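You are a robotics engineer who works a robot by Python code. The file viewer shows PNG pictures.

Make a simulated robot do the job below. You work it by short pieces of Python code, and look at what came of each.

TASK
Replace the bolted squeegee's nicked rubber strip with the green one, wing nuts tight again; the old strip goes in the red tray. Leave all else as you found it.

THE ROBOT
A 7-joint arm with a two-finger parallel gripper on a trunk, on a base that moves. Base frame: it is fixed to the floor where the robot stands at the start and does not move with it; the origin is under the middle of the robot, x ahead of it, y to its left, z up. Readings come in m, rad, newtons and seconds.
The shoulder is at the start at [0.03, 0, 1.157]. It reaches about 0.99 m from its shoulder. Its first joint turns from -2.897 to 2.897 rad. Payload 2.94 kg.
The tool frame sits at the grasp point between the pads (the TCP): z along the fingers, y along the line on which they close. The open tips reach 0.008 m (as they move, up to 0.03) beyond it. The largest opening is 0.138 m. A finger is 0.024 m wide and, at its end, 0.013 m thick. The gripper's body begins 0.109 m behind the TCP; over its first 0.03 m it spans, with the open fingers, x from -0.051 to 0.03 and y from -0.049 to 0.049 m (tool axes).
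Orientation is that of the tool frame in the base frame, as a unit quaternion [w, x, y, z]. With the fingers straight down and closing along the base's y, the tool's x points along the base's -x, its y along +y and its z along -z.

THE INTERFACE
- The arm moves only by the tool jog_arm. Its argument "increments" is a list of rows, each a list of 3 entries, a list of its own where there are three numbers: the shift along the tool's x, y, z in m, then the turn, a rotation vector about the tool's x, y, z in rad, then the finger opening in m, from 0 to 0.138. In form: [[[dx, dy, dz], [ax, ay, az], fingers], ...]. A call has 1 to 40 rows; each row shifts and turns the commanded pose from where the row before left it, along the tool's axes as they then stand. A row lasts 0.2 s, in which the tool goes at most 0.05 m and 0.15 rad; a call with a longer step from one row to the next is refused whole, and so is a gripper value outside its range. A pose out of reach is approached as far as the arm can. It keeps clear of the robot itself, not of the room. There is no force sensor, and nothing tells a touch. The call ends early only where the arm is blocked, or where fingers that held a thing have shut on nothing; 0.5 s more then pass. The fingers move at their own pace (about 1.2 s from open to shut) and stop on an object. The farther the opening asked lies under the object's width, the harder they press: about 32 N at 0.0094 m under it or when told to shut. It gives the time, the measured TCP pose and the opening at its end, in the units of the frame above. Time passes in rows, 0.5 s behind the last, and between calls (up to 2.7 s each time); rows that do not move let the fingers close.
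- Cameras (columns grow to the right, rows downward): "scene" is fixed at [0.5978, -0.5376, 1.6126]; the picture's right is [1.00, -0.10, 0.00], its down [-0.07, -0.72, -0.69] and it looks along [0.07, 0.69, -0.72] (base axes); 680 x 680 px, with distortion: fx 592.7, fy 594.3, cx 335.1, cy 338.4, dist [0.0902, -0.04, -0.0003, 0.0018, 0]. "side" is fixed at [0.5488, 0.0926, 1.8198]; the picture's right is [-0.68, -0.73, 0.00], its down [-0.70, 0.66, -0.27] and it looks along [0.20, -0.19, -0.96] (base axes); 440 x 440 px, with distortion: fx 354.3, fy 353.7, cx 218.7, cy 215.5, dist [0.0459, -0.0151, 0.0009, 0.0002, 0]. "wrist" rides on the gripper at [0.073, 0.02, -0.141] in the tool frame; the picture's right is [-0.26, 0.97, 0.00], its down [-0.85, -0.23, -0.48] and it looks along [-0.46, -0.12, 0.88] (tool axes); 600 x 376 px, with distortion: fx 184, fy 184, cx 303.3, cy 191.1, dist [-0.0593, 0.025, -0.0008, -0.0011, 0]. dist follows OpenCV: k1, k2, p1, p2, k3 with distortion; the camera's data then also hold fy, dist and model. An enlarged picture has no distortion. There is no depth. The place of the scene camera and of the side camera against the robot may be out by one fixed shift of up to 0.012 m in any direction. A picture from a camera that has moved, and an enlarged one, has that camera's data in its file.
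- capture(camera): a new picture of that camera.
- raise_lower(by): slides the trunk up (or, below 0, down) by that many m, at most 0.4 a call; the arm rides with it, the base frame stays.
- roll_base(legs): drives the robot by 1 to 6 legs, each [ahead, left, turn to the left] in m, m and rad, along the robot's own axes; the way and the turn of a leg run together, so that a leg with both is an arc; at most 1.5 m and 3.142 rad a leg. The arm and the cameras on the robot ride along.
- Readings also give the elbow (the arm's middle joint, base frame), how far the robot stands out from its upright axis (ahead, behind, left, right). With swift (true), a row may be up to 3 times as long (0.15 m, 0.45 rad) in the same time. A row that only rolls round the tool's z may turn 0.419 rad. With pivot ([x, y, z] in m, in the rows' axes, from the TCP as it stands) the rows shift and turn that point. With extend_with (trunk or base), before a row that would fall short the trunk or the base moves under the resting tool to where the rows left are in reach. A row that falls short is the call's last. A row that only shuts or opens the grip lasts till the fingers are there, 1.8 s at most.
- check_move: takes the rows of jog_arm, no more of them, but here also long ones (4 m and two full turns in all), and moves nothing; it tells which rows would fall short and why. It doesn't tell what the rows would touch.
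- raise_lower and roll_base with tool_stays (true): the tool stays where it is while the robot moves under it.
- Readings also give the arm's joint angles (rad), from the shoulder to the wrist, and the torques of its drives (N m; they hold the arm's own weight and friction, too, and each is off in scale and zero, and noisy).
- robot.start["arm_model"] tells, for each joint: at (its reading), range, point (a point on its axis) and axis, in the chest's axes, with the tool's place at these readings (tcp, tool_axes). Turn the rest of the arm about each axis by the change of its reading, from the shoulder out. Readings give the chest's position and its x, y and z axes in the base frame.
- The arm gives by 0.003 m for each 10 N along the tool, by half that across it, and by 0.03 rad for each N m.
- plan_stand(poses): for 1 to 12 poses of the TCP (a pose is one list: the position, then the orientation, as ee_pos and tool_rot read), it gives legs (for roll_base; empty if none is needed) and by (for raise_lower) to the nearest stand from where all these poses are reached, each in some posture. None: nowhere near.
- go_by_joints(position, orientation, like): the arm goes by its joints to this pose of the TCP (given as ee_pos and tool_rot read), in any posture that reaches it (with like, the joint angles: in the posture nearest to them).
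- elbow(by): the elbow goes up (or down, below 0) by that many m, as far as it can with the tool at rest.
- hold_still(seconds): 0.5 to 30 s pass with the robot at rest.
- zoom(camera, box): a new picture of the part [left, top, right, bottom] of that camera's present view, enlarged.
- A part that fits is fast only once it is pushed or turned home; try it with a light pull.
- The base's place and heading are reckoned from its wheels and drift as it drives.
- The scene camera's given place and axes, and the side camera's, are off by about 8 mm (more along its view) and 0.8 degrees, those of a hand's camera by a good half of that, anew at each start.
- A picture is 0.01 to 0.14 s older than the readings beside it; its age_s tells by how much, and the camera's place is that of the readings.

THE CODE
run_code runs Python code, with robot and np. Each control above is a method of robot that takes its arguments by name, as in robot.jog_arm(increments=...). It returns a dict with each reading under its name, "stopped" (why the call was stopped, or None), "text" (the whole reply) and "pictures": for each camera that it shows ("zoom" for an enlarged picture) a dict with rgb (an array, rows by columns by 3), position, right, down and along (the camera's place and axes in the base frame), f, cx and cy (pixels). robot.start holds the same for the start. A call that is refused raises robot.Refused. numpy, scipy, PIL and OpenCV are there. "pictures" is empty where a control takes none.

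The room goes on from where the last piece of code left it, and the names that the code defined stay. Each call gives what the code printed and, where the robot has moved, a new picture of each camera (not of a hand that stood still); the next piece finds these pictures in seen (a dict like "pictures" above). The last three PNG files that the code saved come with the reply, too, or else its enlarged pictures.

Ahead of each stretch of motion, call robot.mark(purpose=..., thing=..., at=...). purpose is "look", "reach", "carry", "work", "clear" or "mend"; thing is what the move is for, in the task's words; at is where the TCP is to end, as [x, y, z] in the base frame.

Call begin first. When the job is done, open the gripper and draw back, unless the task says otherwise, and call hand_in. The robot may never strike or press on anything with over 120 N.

Request:
begin()

```text
The code runs in /workdir/runs/start0.
time: 0.0
ee_pos: [0.3702, -0.2245, 1.1073]
tool_rot: [0.0, 0.0, 1.0, -0.001]
finger_gap: 0.138
joint angles: [0.215, 0.14, -0.403, 1.92, 0.061, 1.093, -0.641]
joint torques: [-0.75, -11.22, -0.4, -7.31, -0.09, -0.02, 0.12]
elbow: [0.1085, -0.028, 1.5095]
trunk travel left (down, up): [-0.377, 0.076]
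robot x, y, heading: [0.0044, 0.002, 0.001]
stands out: [0.421, 0.283, 0.283, 0.317]
chest position: [-0.0002, -0.0004, 1.1573]
chest axes: [[1.0, 0.0, 0.0], [0.0, 1.0, 0.0], [0.0, 0.0, 1.0]]
at 0 s; pictures: scene, wrist, side
```

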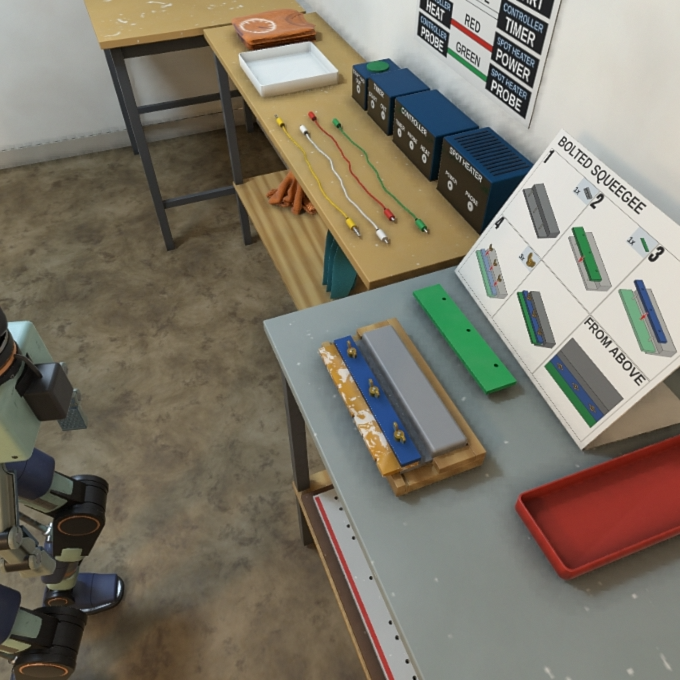

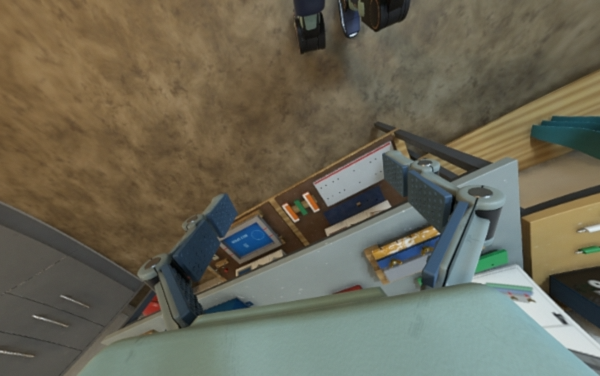

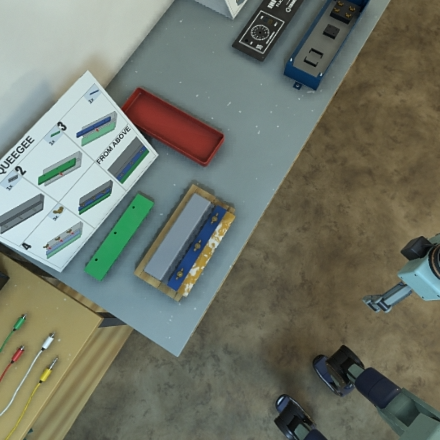

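```python
from PIL import Image
import cv2, json
def save(p, name):
    Image.fromarray(p['rgb'].astype(np.uint8)).save(name)
def zoom(cam, box, name=None):
    r = robot.zoom(camera=cam, box=box)
    p = r['pictures']['zoom']
    if name: save(p,name)
    return p
print(robot.start.keys())
print(robot.start['arm_model'])
z1=zoom('scene',[300,300,510,510],'z1.png')
z2=zoom('scene',[440,120,680,460],'z2.png')
z3=zoom('side',[110,170,250,310],'z3.png')
print({k:v for k,v in z1.items() if k!='rgb'}, z1['rgb'].shape)
print({k:v for k,v in robot.start['pictures']['wrist'].items() if k!='rgb'})
```

```text
dict_keys(['stopped', 'text', 'time', 'ee_pos', 'tool_rot', 'finger_gap', 'joint angles', 'joint torques', 'elbow', 'trunk travel left (down, up)', 'robot x, y, heading', 'stands out', 'chest position', 'chest axes', 'pictures', 'arm_model'])
{'at': [0.21415, 0.14032, -0.40247, 1.91969, 0.06091, 1.09275, -0.64106], 'range': [[-2.86234, 2.86234], [-1.46608, 2.05949], [-2.56563, 2.56563], [0.03491, 2.56563], [-2.86234, 2.86234], [-2.00713, 2.00713], [-3.00197, 3.00197]], 'point': [[0.03, 0.0, -0.14], [0.03, 0.0, 0.0], [0.0448, -0.0032, 0.1069], [0.1068, -0.0304, 0.3521], [0.2003, -0.0976, 0.3309], [0.3697, -0.2241, 0.2216], [0.3697, -0.2242, 0.1516]], 'axis': [[0.0, 0.0, -1.0], [0.2126, 0.9771, 0.0], [0.1367, -0.0297, 0.9902], [0.5746, 0.8166, -0.0548], [0.7117, -0.5315, -0.4594], [0.5981, 0.8014, -0.0007], [0.0002, -0.001, -1.0]], 'slides': [False, False, False, False, False, False, False], 'tcp': [0.3698, -0.2244, -0.0504], 'tool_axes': [[-1.0, 0.0001, -0.0002], [0.0001, 1.0, -0.001], [0.0002, -0.001, -1.0]]}
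{'position': array([ 0.5978, -0.5376,  1.6126]), 'right': array([ 0.9952, -0.0974,  0.    ]), 'down': array([-0.0706, -0.7211, -0.6892]), 'along': array([ 0.0671,  0.686 , -0.7245]), 'f': 1934.7, 'cx': 114.3, 'cy': 125.0, 'age_s': 0.056} (680, 680, 3)
{'position': array([ 0.2959, -0.2054,  1.2479]), 'right': array([ 0.2602,  0.9656, -0.0012]), 'down': array([ 0.8498, -0.2283,  0.4752]), 'along': array([ 0.4586, -0.1247, -0.8799]), 'f': 184.0, 'cx': 303.3, 'cy': 191.1, 'fy': 184.0, 'dist': array([-0.0593,  0.025 , -0.0008, -0.0011,  0.    ]), 'model': 'radial', 'age_s': 0.05}
at 0 s; pictures: z1.png, z2.png, z3.png
```

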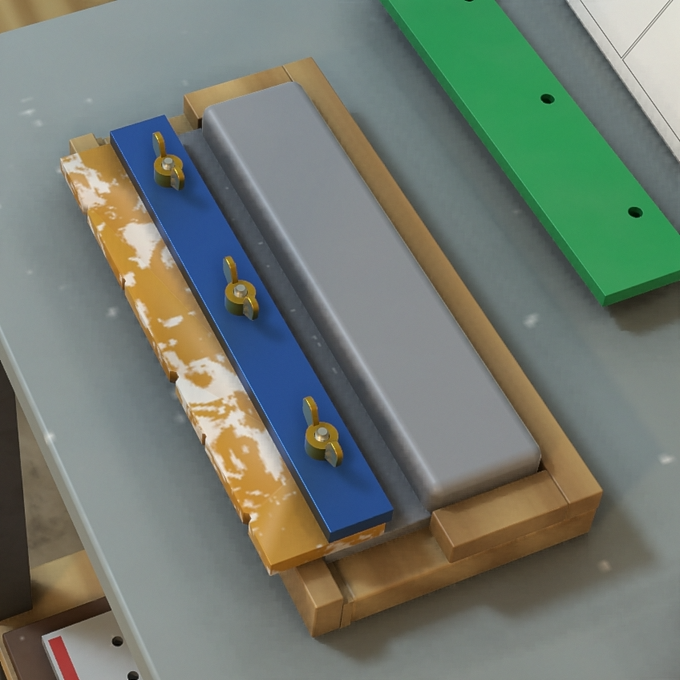

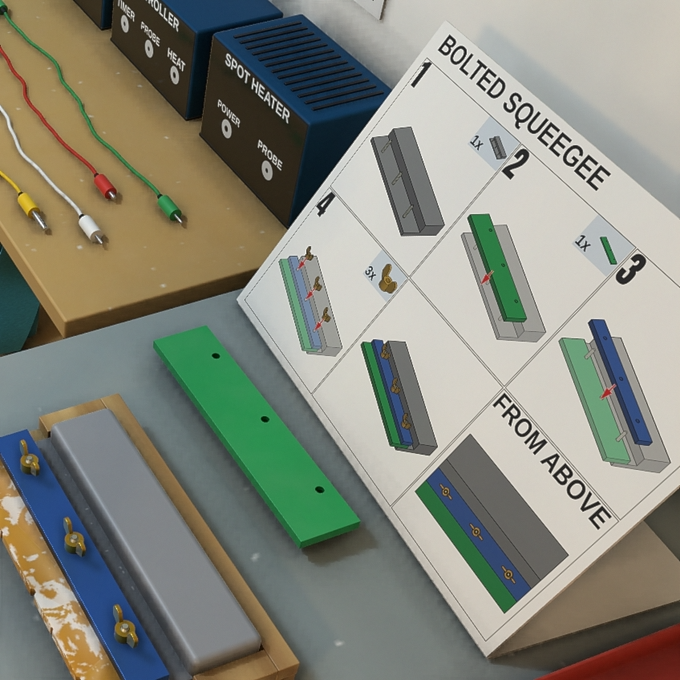

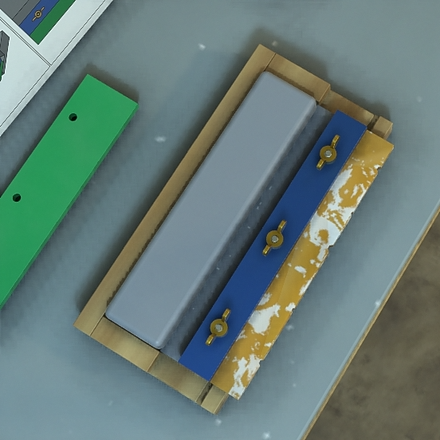

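```python
z4=zoom('scene',[405,275,525,395],'z1.png')
z5=zoom('scene',[370,400,480,510],'z2.png')
z6=zoom('scene',[310,310,420,420],'z3.png')
```

```text
at 0 s; pictures: z1.png, z2.png, z3.png
```

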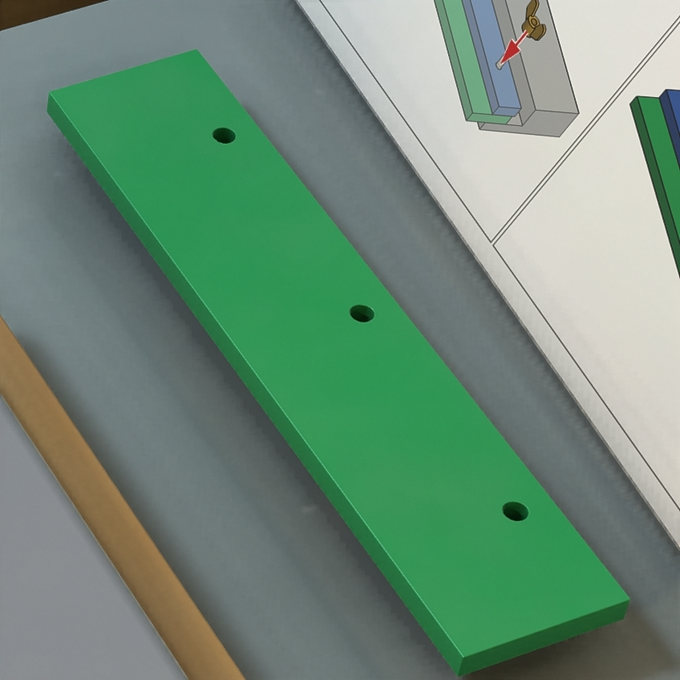

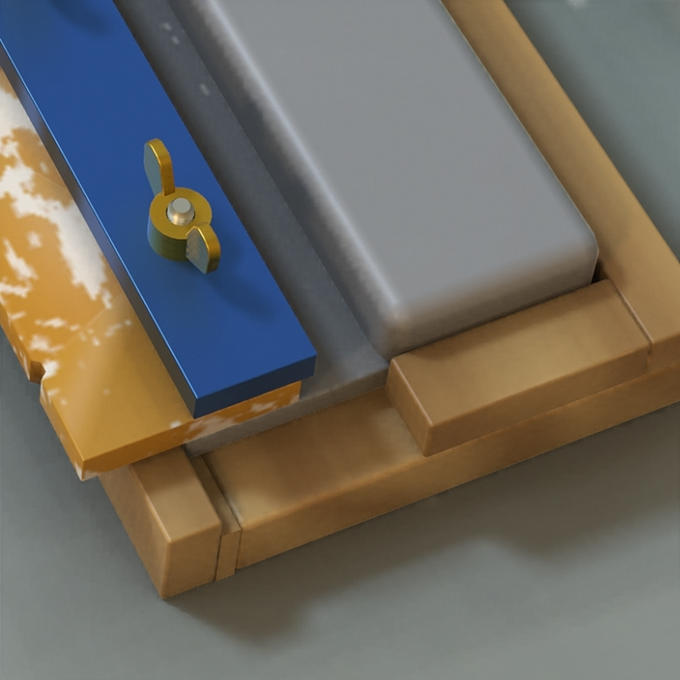

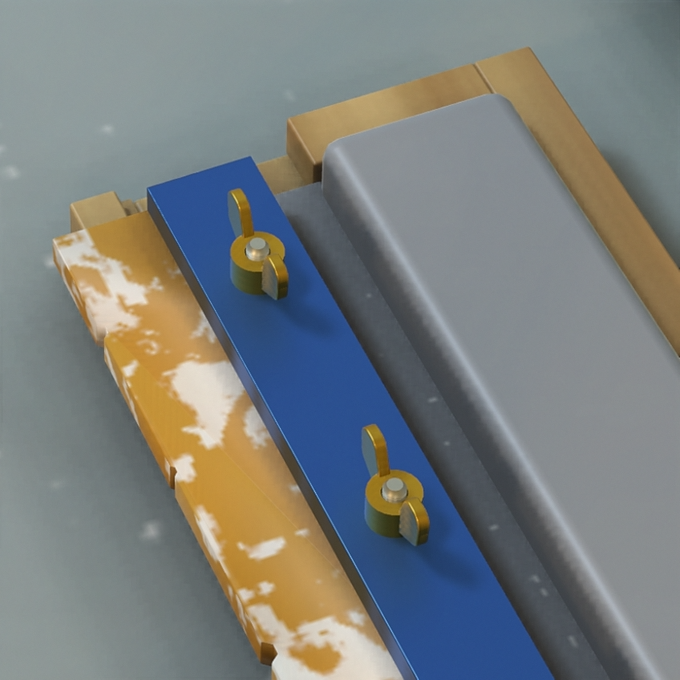

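```python
z7=zoom('side',[70,185,170,285],'z1.png')
z8=zoom('side',[0,80,180,260],'z2.png')
z9=zoom('side',[115,70,235,190],'z3.png')
```

```text
at 0 s; pictures: z1.png, z2.png, z3.png
```

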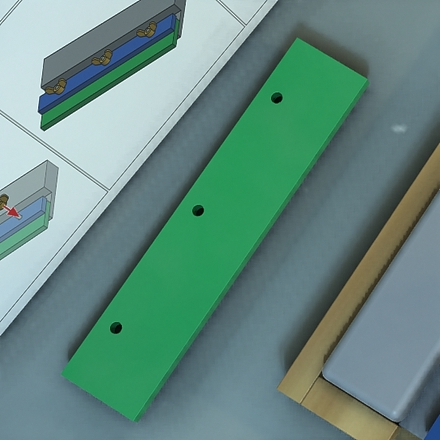

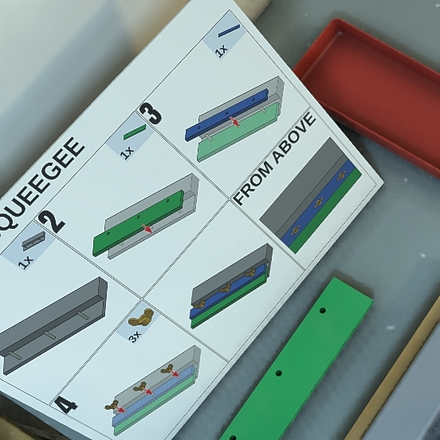

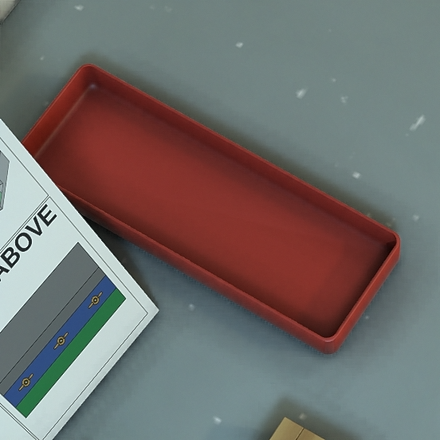

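```python
def ray(p, uv):
    u,v = uv
    fy = p.get('fy', p['f'])
    if 'dist' in p and p['dist'] is not None:
        K=np.array([[p['f'],0,p['cx']],[0,fy,p['cy']],[0,0,1]])
        x,y = cv2.undistortPointsIter(np.array([[[u,v]]],float),K,np.array(p['dist'],float),None,None,(3,100,1e-9))[0,0]
    else:
        x=(u-p['cx'])/p['f']; y=(v-p['cy'])/fy
    d = np.array(p['along'])+x*np.array(p['right'])+y*np.array(p['down'])
    return np.array(p['position'],float), d/np.linalg.norm(d)
def tri(*obs):
    A=np.zeros((3,3));b=np.zeros(3); rs=[]
    for p,uv in obs:
        o,d=ray(p,uv); M=np.eye(3)-np.outer(d,d); A+=M;b+=M@o; rs.append((o,M))
    X=np.linalg.solve(A,b)
    return X,[float(np.linalg.norm(M@(X-o))) for o,M in rs]
def onz(p,uv,z):
    o,d=ray(p,uv); return o+d*(z-o[2])/d[2]
def proj(p,X):
    X=np.atleast_2d(X)-np.array(p['position'])
    c=np.stack([X@np.array(p['right']),X@np.array(p['down']),X@np.array(p['along'])],1)
    fy=p.get('fy',p['f'])
    K=np.array([[p['f'],0,p['cx']],[0,fy,p['cy']],[0,0,1]])
    D=np.array(p['dist'],float) if 'dist' in p else np.zeros(5)
    return cv2.projectPoints(c,np.zeros(3),np.zeros(3),K,D)[0].reshape(-1,2)
np.set_printoptions(precision=4,suppress=True)
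# z1 scene, z3 side (first)
pts={'studA(far,+y)':((167,163),(219,327)),'studB':((240,291),(274.5,239)),'studC':((322,433),(329,154)),
'bar c1 (+y,-x)':((109,131),(212,382)),'bar c2(+y,+x)':((164,116),(179,362)),'bar c3(-y,-x)':((331,530),(368,129)),'bar c4':((392,509),(337,110)),
'old(+y,-x)':((60,157),(238,399)),'old(-y,-x)':((272,567),(394,145)),
'frame(+y,+x)':((311,57),(75,325)),'frame(-y,+x)':((602,491),(261,44))}
for k,(a,b) in pts.items():
    print(k,*tri((z1,a),(z3,b)))
g={'hA':((224,135),(116,328)),'hB':((362,313),(198,211)),'hC':((515,511),(277,98)),
'c(+y,-x)':((49,92),(135,421)),'c(+y,+x)':((197,49),(63,374)),'c(-y,-x)':((462,657),(367,79)),'c(-y,+x)':((629,600),(298,38))}
for k,(a,b) in g.items():
    print(k,*tri((z4,a),(z7,b)))
S=robot.start['pictures']
print('table corner',*tri((S['scene'],(264,321)),(S['side'],(178,356))))
print('tray rim', *tri((S['scene'],(519,497)),(z9,(333,345))), *tri((S['scene'],(567,573)),(z9,(399,237))))
print('card corner', *tri((S['scene'],(581,448)),(z9,(158,311))), *tri((S['scene'],(455,271)),(S['side'],(60,271))))
```

```text
studA(far,+y) [0.6875 0.0952 0.915 ] [0.0019805038959677087, 0.001980503895967542]
studB [0.7113 0.0142 0.913 ] [0.001258449467435881, 0.0012584494674359422]
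studC [ 0.7344 -0.068   0.914 ] [0.00035021800637608696, 0.00035021800637606836]
bar c1 (+y,-x) [0.6611 0.1285 0.9052] [0.0008685949516835, 0.0008685949516837649]
bar c2(+y,+x) [0.6907 0.1375 0.904 ] [0.001555606600021002, 0.0015556066000207375]
bar c3(-y,-x) [ 0.731  -0.1095  0.9029] [0.0005785813769434683, 0.0005785813769437897]
bar c4 [ 0.7601 -0.1017  0.9029] [0.0008814673984931402, 0.0008814673984931846]
old(+y,-x) [0.6368 0.1223 0.8953] [0.00193655274763669, 0.0019365527476366262]
old(-y,-x) [ 0.7062 -0.1183  0.8922] [0.0005124375731579727, 0.0005124375731579439]
frame(+y,+x) [0.7737 0.1807 0.8957] [0.001074469116837389, 0.0010744691168374952]
frame(-y,+x) [ 0.8538 -0.0963  0.8941] [3.9728653318676606e-05, 3.972865331907705e-05]
hA [0.8715 0.2306 0.8847] [0.001315084706620311, 0.001315084706620405]
hB [0.8951 0.1495 0.8839] [0.0008254527431594761, 0.0008254527431595626]
hC [0.9185 0.0678 0.8837] [0.0005277515933606501, 0.0005277515933607991]
c(+y,-x) [0.8201 0.2565 0.8844] [0.0013028042266416432, 0.0013028042266417213]
c(+y,+x) [0.8711 0.2704 0.8862] [0.0010171639299668216, 0.0010171639299665757]
c(-y,-x) [0.8898 0.0184 0.8823] [0.0006950536901771929, 0.000695053690177303]
c(-y,+x) [0.9407 0.0327 0.8834] [0.00020862793981563368, 0.0002086279398156395]
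table corner [0.5459 0.2342 0.8565] [0.0019193030134267962, 0.0019193030134265986]
tray rim [ 0.8779 -0.1642  0.887 ] [0.002138255687500153, 0.0021382556875005486] [ 0.9073 -0.2652  0.8857] [0.0013570230130939176, 0.0013570230130939497]
card corner [ 0.999 -0.087  0.87 ] [0.0005889400723781244, 0.0005889400723780073] [0.9158 0.3196 0.872 ] [0.002666448474735225, 0.0026664484747350743]
at 0 s; pictures: none, as the robot has not moved
```

```python
for a,b in [((531,320),(160,140)),((667,459),(203,46)),((604,566),(303,44)),((112,312),(327,288)),((49,438),(381,251))]:
    print('spot',*tri((z1,a),(z3,b)))
studs0={'A':np.array([0.6875,0.0952,0.915]),'B':np.array([0.7113,0.0142,0.913]),'C':np.array([0.7344,-0.068,0.914])}
def zoom_at(cam,X,half,name=None,pics=None):
    p=(pics or S)[cam]
    u,v=proj(p,X)[0]
    if cam=='wrist':
        hv=half*376/600
    else: hv=half
    H,W=p['rgb'].shape[:2]
    u=min(max(u,half),W-half); v=min(max(v,hv),H-hv)
    return zoom(cam,[int(round(u-half)),int(round(v-hv)),int(round(u+half)),int(round(v+hv))],name)
nC1=zoom_at('scene',studs0['C'],20,'z1.png')
nC2=zoom_at('side',studs0['C'],13,'z2.png')
e2=zoom('side',[172,172,245,245],'z3.png')
```

```text
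spot [0.8583 0.024  0.86  ] [0.0004460563907672876, 0.00044605639076719195]
spot [ 0.8993 -0.0629  0.8622] [0.00023848670386112083, 0.00023848670386109638]
spot [ 0.8401 -0.1271  0.8827] [0.008012477798282899, 0.008012477798283]
spot [0.6519 0.0099 0.9103] [0.0016762265228801576, 0.0016762265228797556]
spot [ 0.6317 -0.0463  0.8989] [0.015091705512142234, 0.015091705512142268]
at 0 s; pictures: z1.png, z2.png, z3.png
```

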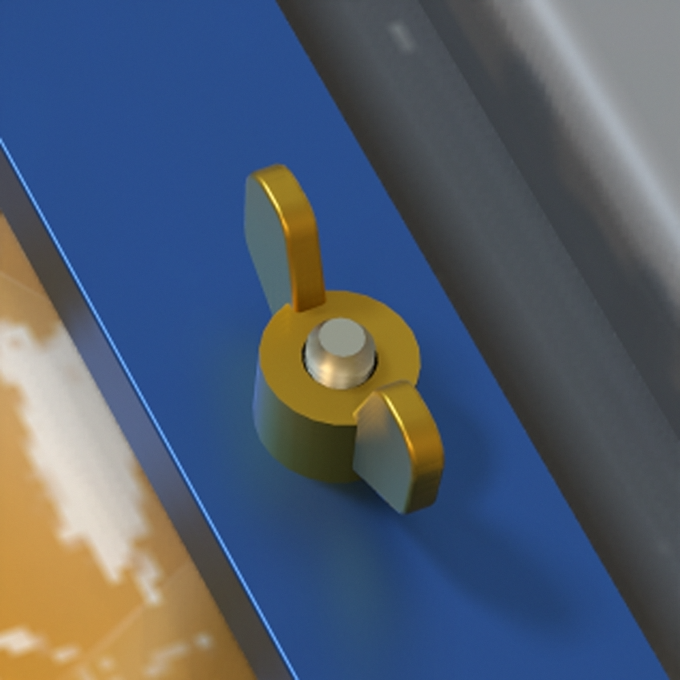

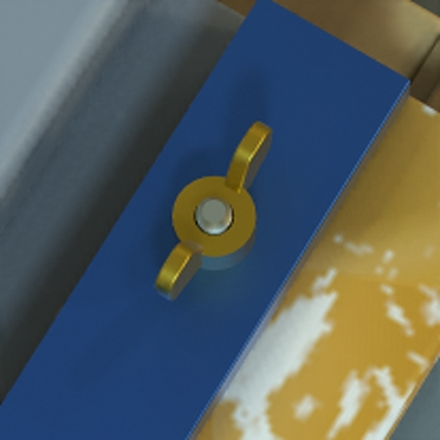

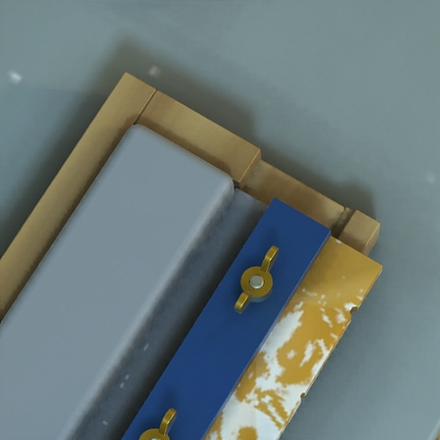

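```python
ang=np.radians(16.05)
W=np.array([np.cos(ang),np.sin(ang),0]);U=np.array([-np.sin(ang),np.cos(ang),0]);Z=np.array([0,0,1.])
C0,_=tri((nC1,(341,337)),(nC2,(211.5,213)));print(C0,_)
def loc(X,O=None):
    d=X-(C0 if O is None else O); return np.round(np.array([d@W,d@U,d[2]])*1000,1)
for k,a,b in [('hubtop',(340,358),(214,216)),('wing+ top',(267,170),(169,282)),('wing- top',(412,410),(253,137)),]:
    X,e=tri((nC1,a),(nC2,b));print(k,loc(X),e)
d=np.linalg.norm(C0-nC1['position']);dz=(C0-nC1['position'])@nC1['along']
print('mm/px',dz/nC1['f']*1000,'hub',162*dz/nC1['f'],'stud',70*dz/nC1['f'],'studtop',46*dz/nC1['f'],'hole',76*dz/nC1['f'])
for k,a,b in [('bar front',(197,400),(332,230)),('bar back',(316,356),(275,198)),('old front',(81,465),(382,265)),('frame front top',(167,543),(380,225)),('frame front top2',(221,523),(357,209)),
  ('block front',(432,428),(261,149)),('block in',(391,358),(238,185)),('block back',(651,343),(156,91)),('block back in',(608,280),(135,124)),('body top c',(398,305),(229,178)),('body top c2',(592,243),(136,127))]:
    X,e=tri((z5,a),(e2,b));print(k,loc(X),X[2],np.round(e[0],4))
# verticals
def vert(p,uv,X):
    o,d=ray(p,uv); t=((X-o)[:2]@d[:2])/(d[:2]@d[:2]); return (o+t*d)[2]
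X,_=tri((z5,(197,400)),(e2,(332,230)));print('bar top,bottom',X[2],vert(z5,(196,418),X))
X,_=tri((z5,(167,543)),(e2,(380,225)));print('frame top,bottom',X[2],vert(z5,(164,598),X))
X,_=tri((z4,(462,657)),(z7,(367,79)));print('green top,bottom',X[2],vert(z4,(459,677),X))
for z in (0.896,0.887): print(loc(onz(z5,(301,381),z)),loc(onz(z5,(299,402),z)),loc(onz(z5,(385,362),z)))
for uv in [(85,64),(399,237),(333,345)]: print(onz(z9,uv,0.886), loc(onz(z9,uv,0.886)))
for a,b in [((562,130),(88,70))]: print('card top',tri((S['scene'],a),(S['side'],b)), loc(tri((S['scene'],a),(S['side'],b))[0]))
print(loc(np.array([0.999,-0.087,0.87])),loc(np.array([0.9158,0.3196,0.872])))
print('green hB',loc(np.array([0.8951,0.1495,0.8839])))
print('table',loc(onz(S['side'],(178,356),0.86)),loc(onz(S['side'],(388,5),0.86)),loc(onz(S['side'],(20,255),0.86)))
```

```text
[ 0.7351 -0.0675  0.9148] [0.0009653778056320185, 0.0009653778056324514]
hubtop [-0.2 -0.4 -2.6] [0.000880721746145272, 0.0008807217461453667]
wing+ top [-0.7 15.   5.7] [0.0007440711229037974, 0.0007440711229038204]
wing- top [ -0.2 -13.2   7. ] [0.0009646752281575913, 0.0009646752281575041]
mm/px 0.08753871968919492 hub 0.014181272589649577 stud 0.0061277103782436445 studtop 0.004026781105702966 hole 0.006652942696378813
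bar front [-15.  -40.6 -12.4] 0.9024286285768348 0.0006
bar back [ 14.6 -40.3 -12.2] 0.9026604316013225 0.0006
old front [-42.  -40.6 -22.9] 0.891913735313737 0.0012
frame front top [-29.9 -59.7 -33.7] 0.8811118305336267 0.0006
frame front top2 [-17.1 -60.4 -32.1] 0.8827812280552245 0.0006
block front [ 34.3 -60.4 -23.7] 0.8910962865880805 0.0004
block in [ 34.7 -40.4 -24.7] 0.8901839652622844 0.0003
block back [ 90.6 -59.6 -22.9] 0.8919840803870955 0.0002
block back in [ 90.4 -41.1 -23.3] 0.8915314354751954 0.0002
body top c [ 36.6 -36.9  -9. ] 0.9058837824623354 0.0007
body top c2 [ 86.5 -37.  -11.7] 0.903131839184721 0.0002
bar top,bottom 0.9024286285768348 0.894645370880723
frame top,bottom 0.8811118305336267 0.8566678209360965
green top,bottom 0.882294803293109 0.8732082990868203
[ 10.4 -41.3 -18.8] [  7.5 -45.9 -18.8] [ 30.2 -43.8 -18.8]
[ 13.8 -36.6 -27.8] [ 10.9 -41.3 -27.8] [ 33.9 -39.2 -27.8]
[ 1.2019 -0.1848  0.886 ] [ 416.2 -241.8  -28.8]
[ 0.9086 -0.2653  0.886 ] [ 112.  -238.1  -28.8]
[ 0.876  -0.1642  0.886 ] [ 108.7 -131.8  -28.8]
card top (array([ 0.9037, -0.0042,  1.3472]), [0.03906139630854154, 0.03906139630854177]) [179.5  14.3 432.4]
[248.2 -91.7 -44.8] [280.7 322.1 -42.8]
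green hB [213.8 164.3 -30.9]
table [-96.7 341.3 -54.8] [-105.8 -934.3  -54.8] [406.9 342.5 -54.8]
at 0 s; pictures: none, as the robot has not moved
```

```python
from scipy.spatial.transform import Rotation as Rot
def q2R(q): return Rot.from_quat([q[1],q[2],q[3],q[0]]).as_matrix()
def R2q(R):
    q=Rot.from_matrix(R).as_quat(); return [q[3],q[0],q[1],q[2]]
def Rdown(phi_deg):
    a=np.radians(phi_deg); x=np.array([np.cos(a),np.sin(a),0]); z=np.array([0,0,-1.]); return np.stack([x,np.cross(z,x),z],1)
def P(w,u,z,O=None): return (C0 if O is None else O)+(w*W+u*U+z*Z)/1000
f=onz(S['scene'],(305,545),0);print('leg foot',f,f@W,f@U)
X,e=tri((S['scene'],(293,485)),(S['wrist'],(397,130)));print('shelf corner',X,e,X@W)
for uv in [(397,130),(330,168),(270,198),(200,245)]:
    Y=onz(S['wrist'],uv,X[2]);print(Y,Y@W,Y@U)
for uv in [(517,159),(400,207),(300,252),(230,283)]:
    Y=onz(S['wrist'],uv,0.858);print('edge',Y,Y@W,Y@U)
poses=[list(P(0,0,20))+R2q(Rdown(106)),list(P(0,170,20))+R2q(Rdown(106)),list(P(0,170,20))+R2q(Rdown(286)),list(P(199,164,-10))+R2q(Rdown(106)),list(P(255,-187,-20))+R2q(Rdown(196)),list(P(255,-187,60))+R2q(Rdown(196))]
r=robot.plan_stand(poses=[[float(x) for x in p] for p in poses]);print(r['text'])
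zw=zoom('wrist',[200,90,560,316],'z1.png')
```

```text
leg foot [0.5853 0.2047 0.    ] 0.6190564836156975 0.03485839885289616
shelf corner [0.567  0.1979 0.3321] [0.0034988888774497343, 0.0034988888774498453] 0.5995945229530522
[0.5652 0.1944 0.3321] 0.5969489485559473 0.030515421744819984
[ 0.6755 -0.162   0.3321] 0.6043294947714809 -0.3424766292420903
[ 0.767  -0.533   0.3321] 0.5897775634547453 -0.724273718266048
[ 0.9965 -1.1316  0.3321] 0.644830252363188 -1.3630101772364436
edge [0.5458 0.2304 0.858 ] 0.5882464292203629 0.0704790818087427
edge [ 0.6086 -0.0327  0.858 ] 0.5758403761670786 -0.19966838621741667
edge [ 0.6943 -0.3233  0.858 ] 0.5778541691964368 -0.5026289211147075
edge [ 0.7774 -0.5932  0.858 ] 0.5830988902652672 -0.7850358256549089
legs: [[0.375, -0.225, 0.0]]
by: 0.0
at 0 s; pictures: scene, wrist, side, z1.png
```

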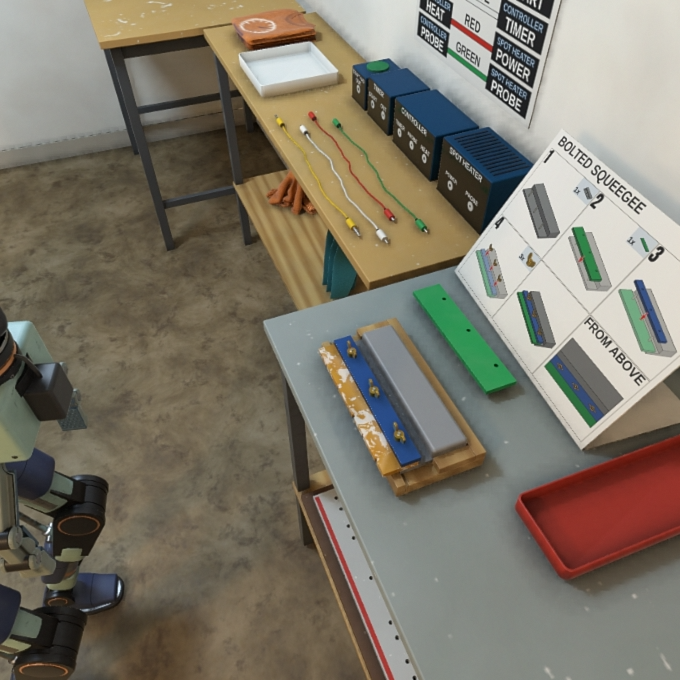

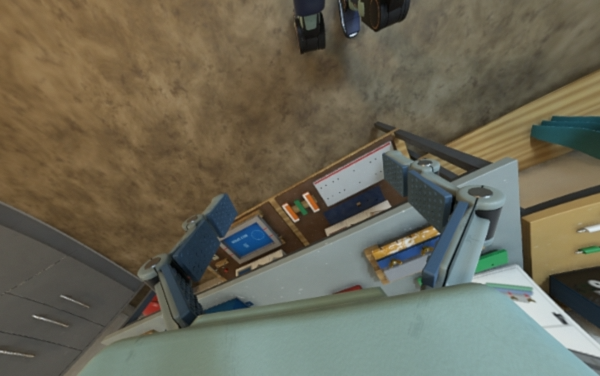

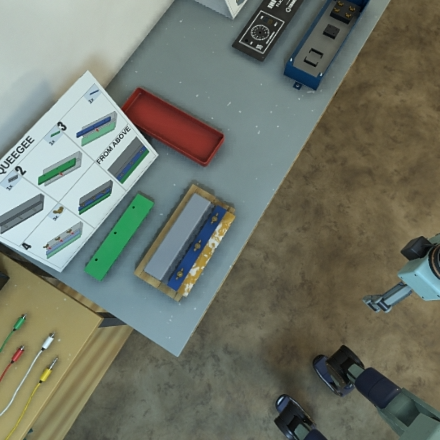

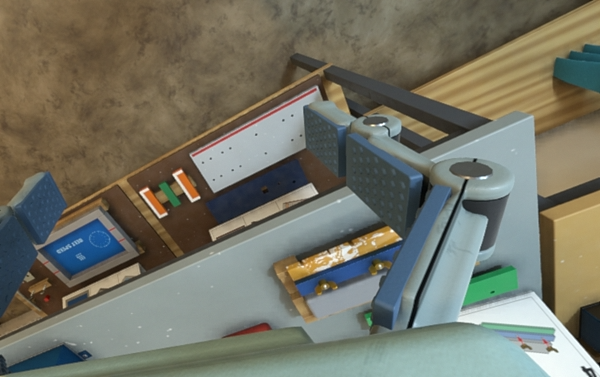

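```python
robot.mark(purpose='reach',thing='bolted squeegee',at=[0.768,-0.339,1.107])
r=robot.roll_base(legs=[[0.312,-0.274,0.28]]);print(r['text'])
last=r
```

```text
time: 3.1
ee_pos: [0.7596, -0.3534, 1.1079]
tool_rot: [0.0, -0.134, 0.991, -0.001]
finger_gap: 0.138
joint angles: [0.215, 0.14, -0.403, 1.92, 0.061, 1.093, -0.641]
joint torques: [-0.9, -11.53, -0.37, -6.61, -0.1, -0.06, 0.16]
elbow: [0.4553, -0.2353, 1.5086]
trunk travel left (down, up): [-0.377, 0.076]
robot x, y, heading: [0.3454, -0.236, 0.269]
stands out: [0.42, 0.283, 0.283, 0.317]
chest position: [0.3431, -0.235, 1.158]
chest axes: [[0.9642, 0.2652, 0.0003], [-0.2652, 0.9642, -0.0001], [-0.0003, 0.0, 1.0]]
at 3 s; pictures: scene, wrist, side
```

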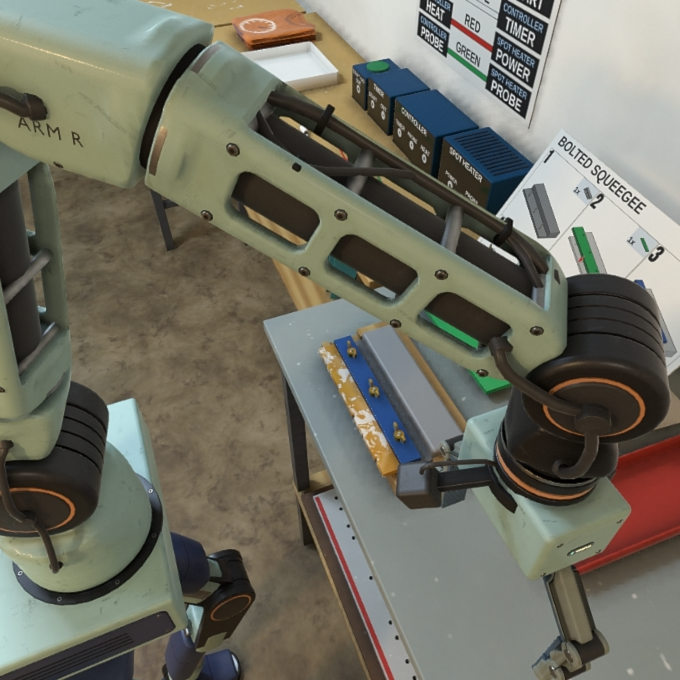

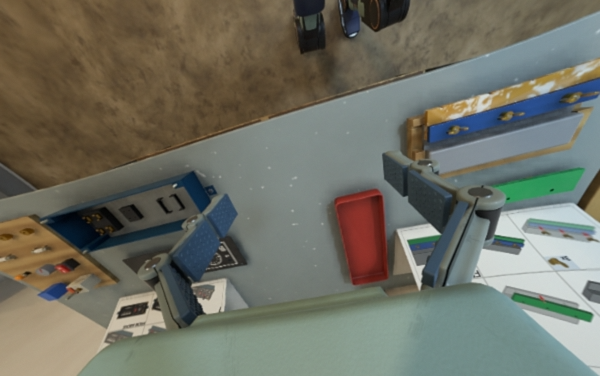

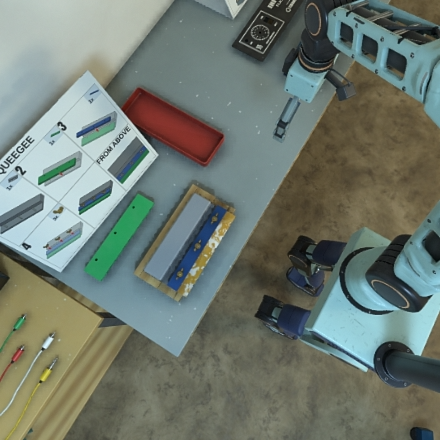

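```python
from scipy.spatial.transform import Slerp
cmd={'p':np.array(last['ee_pos'],float),'R':q2R(last['tool_rot']),'g':0.138}
def plan(wps,start=None):
    """wps: list of (pos,R,gap,step_m[,step_rad]); returns rows in tool axes"""
    st=start or cmd
    p,R,g=st['p'].copy(),st['R'].copy(),st['g']; rows=[]
    for wp in wps:
        p1,R1,g1,sm=wp[:4]; sr=wp[4] if len(wp)>4 else 0.14
        p1=p if p1 is None else np.array(p1,float); R1=R if R1 is None else R1; g1=g if g1 is None else g1
        rv=Rot.from_matrix(R.T@R1).as_rotvec()
        n=max(1,int(np.ceil(np.linalg.norm(p1-p)/sm-1e-9)),int(np.ceil(np.linalg.norm(rv)/sr-1e-9)))
        Rc=R.copy()
        for i in range(n):
            rows.append([[float(x) for x in Rc.T@(p1-p)/n],[float(x) for x in rv/n],float(g1)])
            Rc=Rc@Rot.from_rotvec(rv/n).as_matrix()
        p,R,g=p1,R1,g1
    return rows
def integrate(rows,st):
    p,R,g=st['p'].copy(),st['R'].copy(),st['g']
    for d,a,g in rows:
        p=p+R@np.array(d);R=R@Rot.from_rotvec(a).as_matrix()
    return {'p':p,'R':R,'g':g}
hist=[]
def phi_of(R): return np.degrees(np.arctan2(R[1,0],R[0,0]))%360
def report(r):
    p=np.array(r['ee_pos']);R=q2R(r['tool_rot'])
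    print('t',r['time'],'stopped',r['stopped'],'| loc',loc(p),'phi %.2f'%phi_of(R),'gap',r['finger_gap'],'| meas-cmd mm',loc(p,cmd['p']),'mrad',np.round(Rot.from_matrix(R@cmd['R'].T).as_rotvec()@np.stack([W,U,Z],1)*1000,1))
    print('   q',np.round(r['joint angles'],3),'tau',r['joint torques'])
def run(rows,**kw):
    global last,cmd
    r=robot.jog_arm(increments=rows,**kw)
    cmd=integrate(rows,cmd); last=r; hist.append((dict(cmd),{k:v for k,v in r.items() if k!='pictures'}))
    report(r)
    if r['stopped']: print(r['text'])
    return r
def mark(purpose,thing,at): robot.mark(purpose=purpose,thing=thing,at=[float(x) for x in at])
print(last['ee_pos'],last['tool_rot'])
w0=zoom('wrist',[400,50,600,175],'z1.png'); w0['ee']=(np.array(last['ee_pos']),q2R(last['tool_rot']))
print({k:v for k,v in w0.items() if k!='rgb'})
rows=plan([(P(0,0,85),Rdown(106.05),0.026,0.04)])
print(len(rows),robot.check_move(increments=rows)['text'])
```

```text
[0.7596, -0.3534, 1.1079] [0.0, -0.134, 0.991, -0.001]
{'position': array([ 0.6841, -0.355 ,  1.2479]), 'right': array([-0.0037,  1.    ,  0.0007]), 'down': array([0.8788, 0.0029, 0.4772]), 'along': array([ 0.4772,  0.0024, -0.8788]), 'f': 532.2, 'cx': -268.2, 'cy': 421.7, 'age_s': 0.039, 'ee': (array([ 0.7596, -0.3534,  1.1079]), array([[-0.9641, -0.2656,  0.0003],
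       [-0.2656,  0.9641, -0.002 ],
       [ 0.0003, -0.002 , -1.    ]]))}
12 every row is in reach
at 3 s; pictures: scene, wrist, side, z1.png
```

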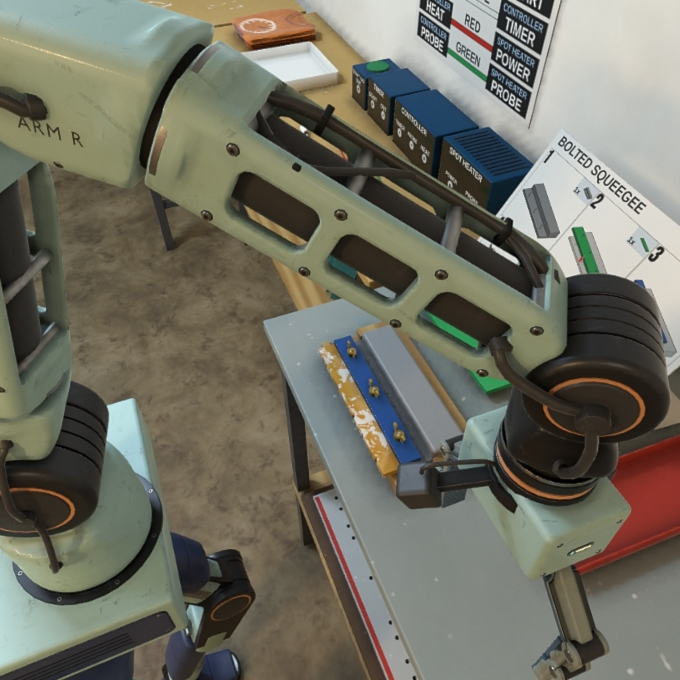

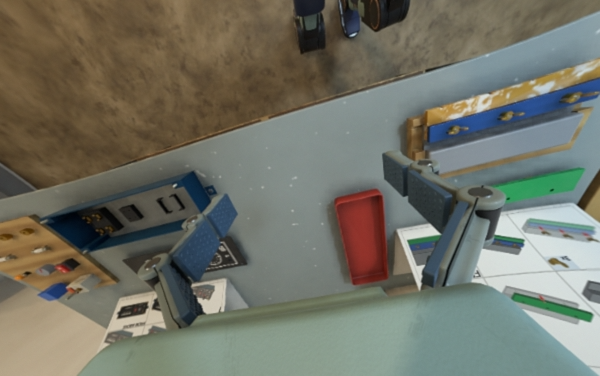

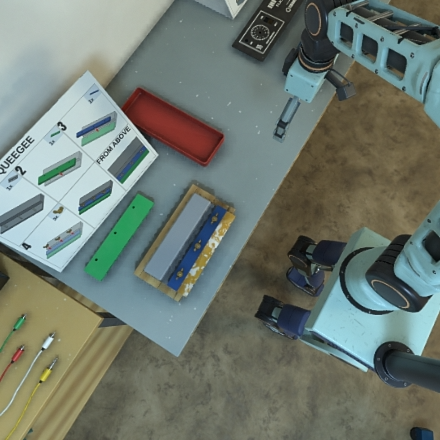

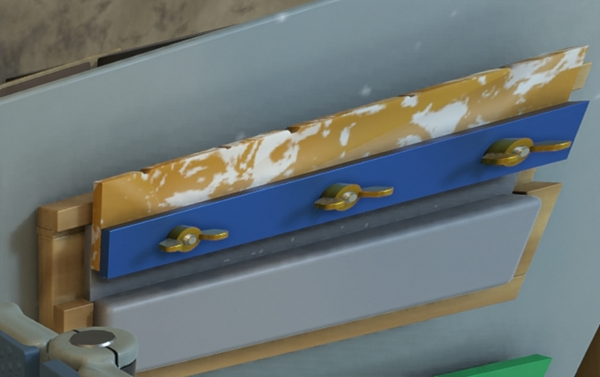

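```python
for uv in [(192,240),(351,199),(523,152)]: print(loc(onz(w0,uv,C0[2])))
mark('reach','wing nut',P(0,0,22))
r=run(rows)
def wz(X,half,name=None):
    p=zoom_at('wrist',X,half,name,pics=last['pictures']); p['ee']=(np.array(last['ee_pos']),q2R(last['tool_rot'])); return p
def wzb(box,name=None):
    p=zoom('wrist',box,name); p['ee']=(np.array(last['ee_pos']),q2R(last['tool_rot'])); return p
print(r['pictures'].keys())
w1=wzb([200,110,400,235],'z1.png')
s1=zoom_at('scene',P(0,0,35),56,'z2.png')
```

```text
[  1.6 -11.3   0. ]
[ 2.3 74.7  0. ]
[  1.4 160.9   0. ]
t 6.0 stopped None | loc [-0.3 -1.  84.7] phi 105.85 gap 0.0259 | meas-cmd mm [-0.3 -1.  -0.3] mrad [-3.6  4.8 -3.5]
   q [-0.372  0.272 -0.251  2.1    0.093  0.784  1.627] tau [-0.51, -12.62, 0.01, -6.11, -0.06, -0.03, 0.16]
dict_keys([])
at 6 s; pictures: scene, wrist, side, z1.png, z2.png
```

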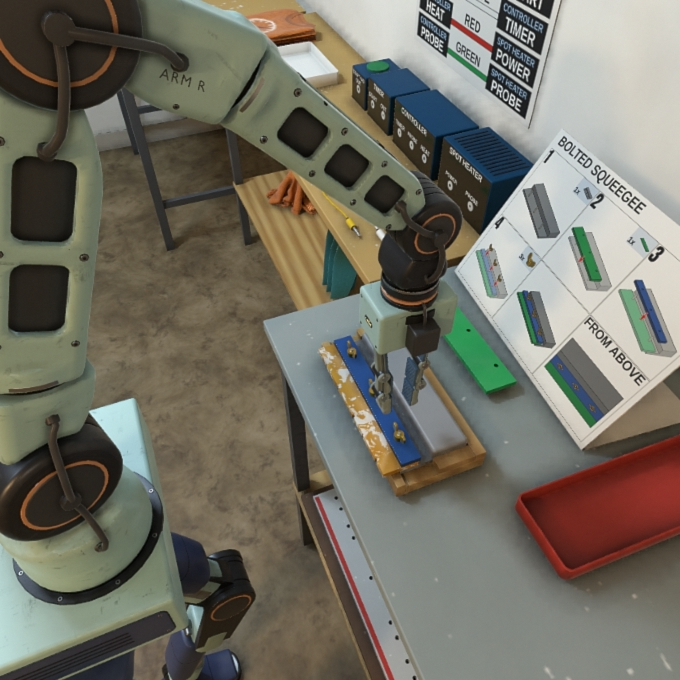

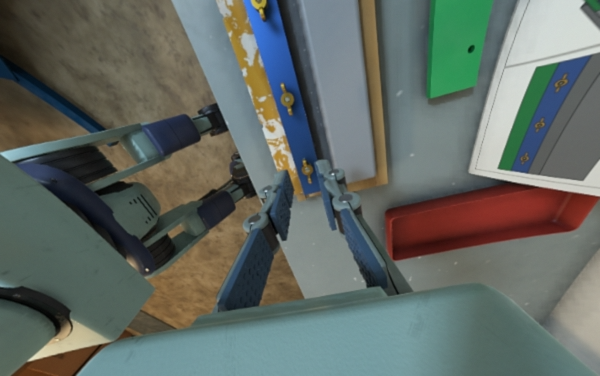

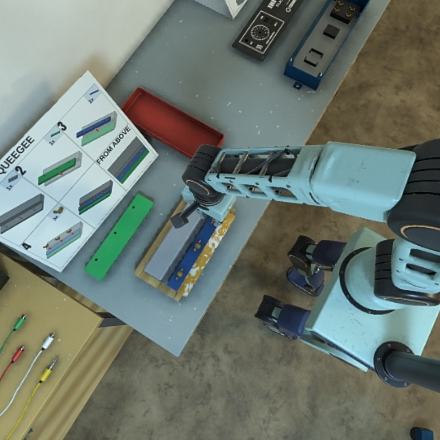

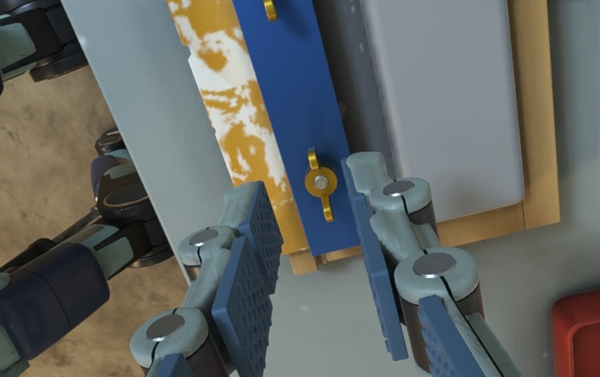

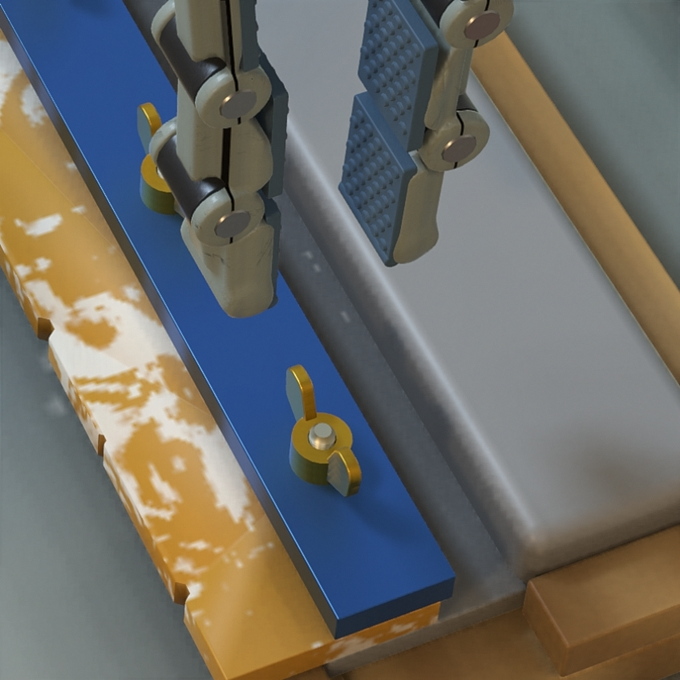

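```python
# nominal hand camera in tool frame
pw=seen['wrist'];Rt=q2R(last['tool_rot']);pt=np.array(last['ee_pos'])
print(Rt.T@(pw['position']-pt),[Rt.T@pw[k] for k in('right','down','along')])
pw0=S['wrist'];Rt0=q2R(robot.start['tool_rot']);print(Rt0.T@(pw0['position']-np.array(robot.start['ee_pos'])),[Rt0.T@pw0[k] for k in('right','down','along')])
print(last['tool_rot'])
w1a=wzb([260,145,360,208],'z1.png')
w1b=wzb([262,82,314,115],'z2.png')
s1a=zoom('scene',[365,355,430,420],'z3.png')
```

```text
[ 0.0729  0.0184 -0.139 ] [array([-0.2629,  0.9648, -0.0019]), array([-0.8492, -0.2324, -0.4742]), array([-0.458 , -0.1231,  0.8804])]
[ 0.0743  0.0188 -0.1406] [array([-0.2602,  0.9656, -0.0007]), array([-0.8498, -0.2292, -0.4747]), array([-0.4586, -0.1229,  0.8801])]
[0.0, 0.603, 0.798, -0.003]
at 6 s; pictures: z1.png, z2.png, z3.png
```

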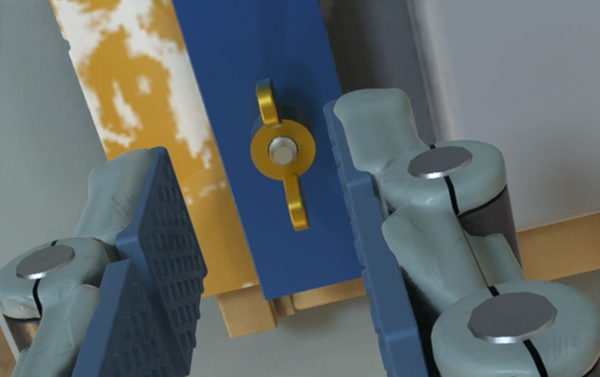

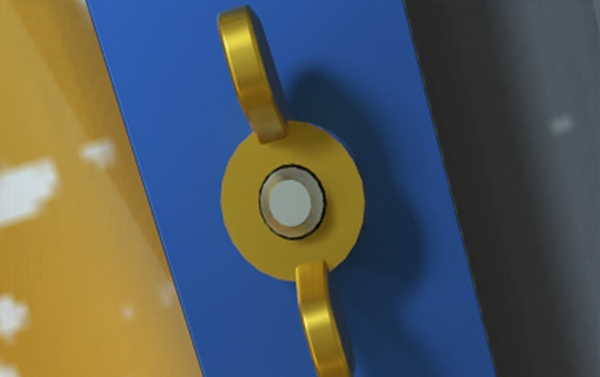

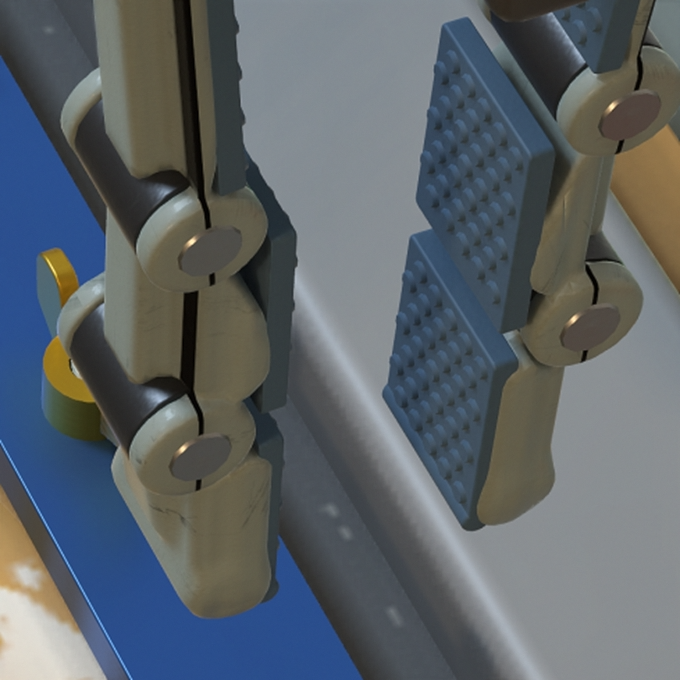

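```python
w1c=wzb([415,35,525,104],'z1.png')
w1d=wzb([225,0,305,50],'z2.png')
s1b=zoom('side',[140,235,213,308],'z3.png')
```

```text
at 6 s; pictures: z1.png, z2.png, z3.png
```

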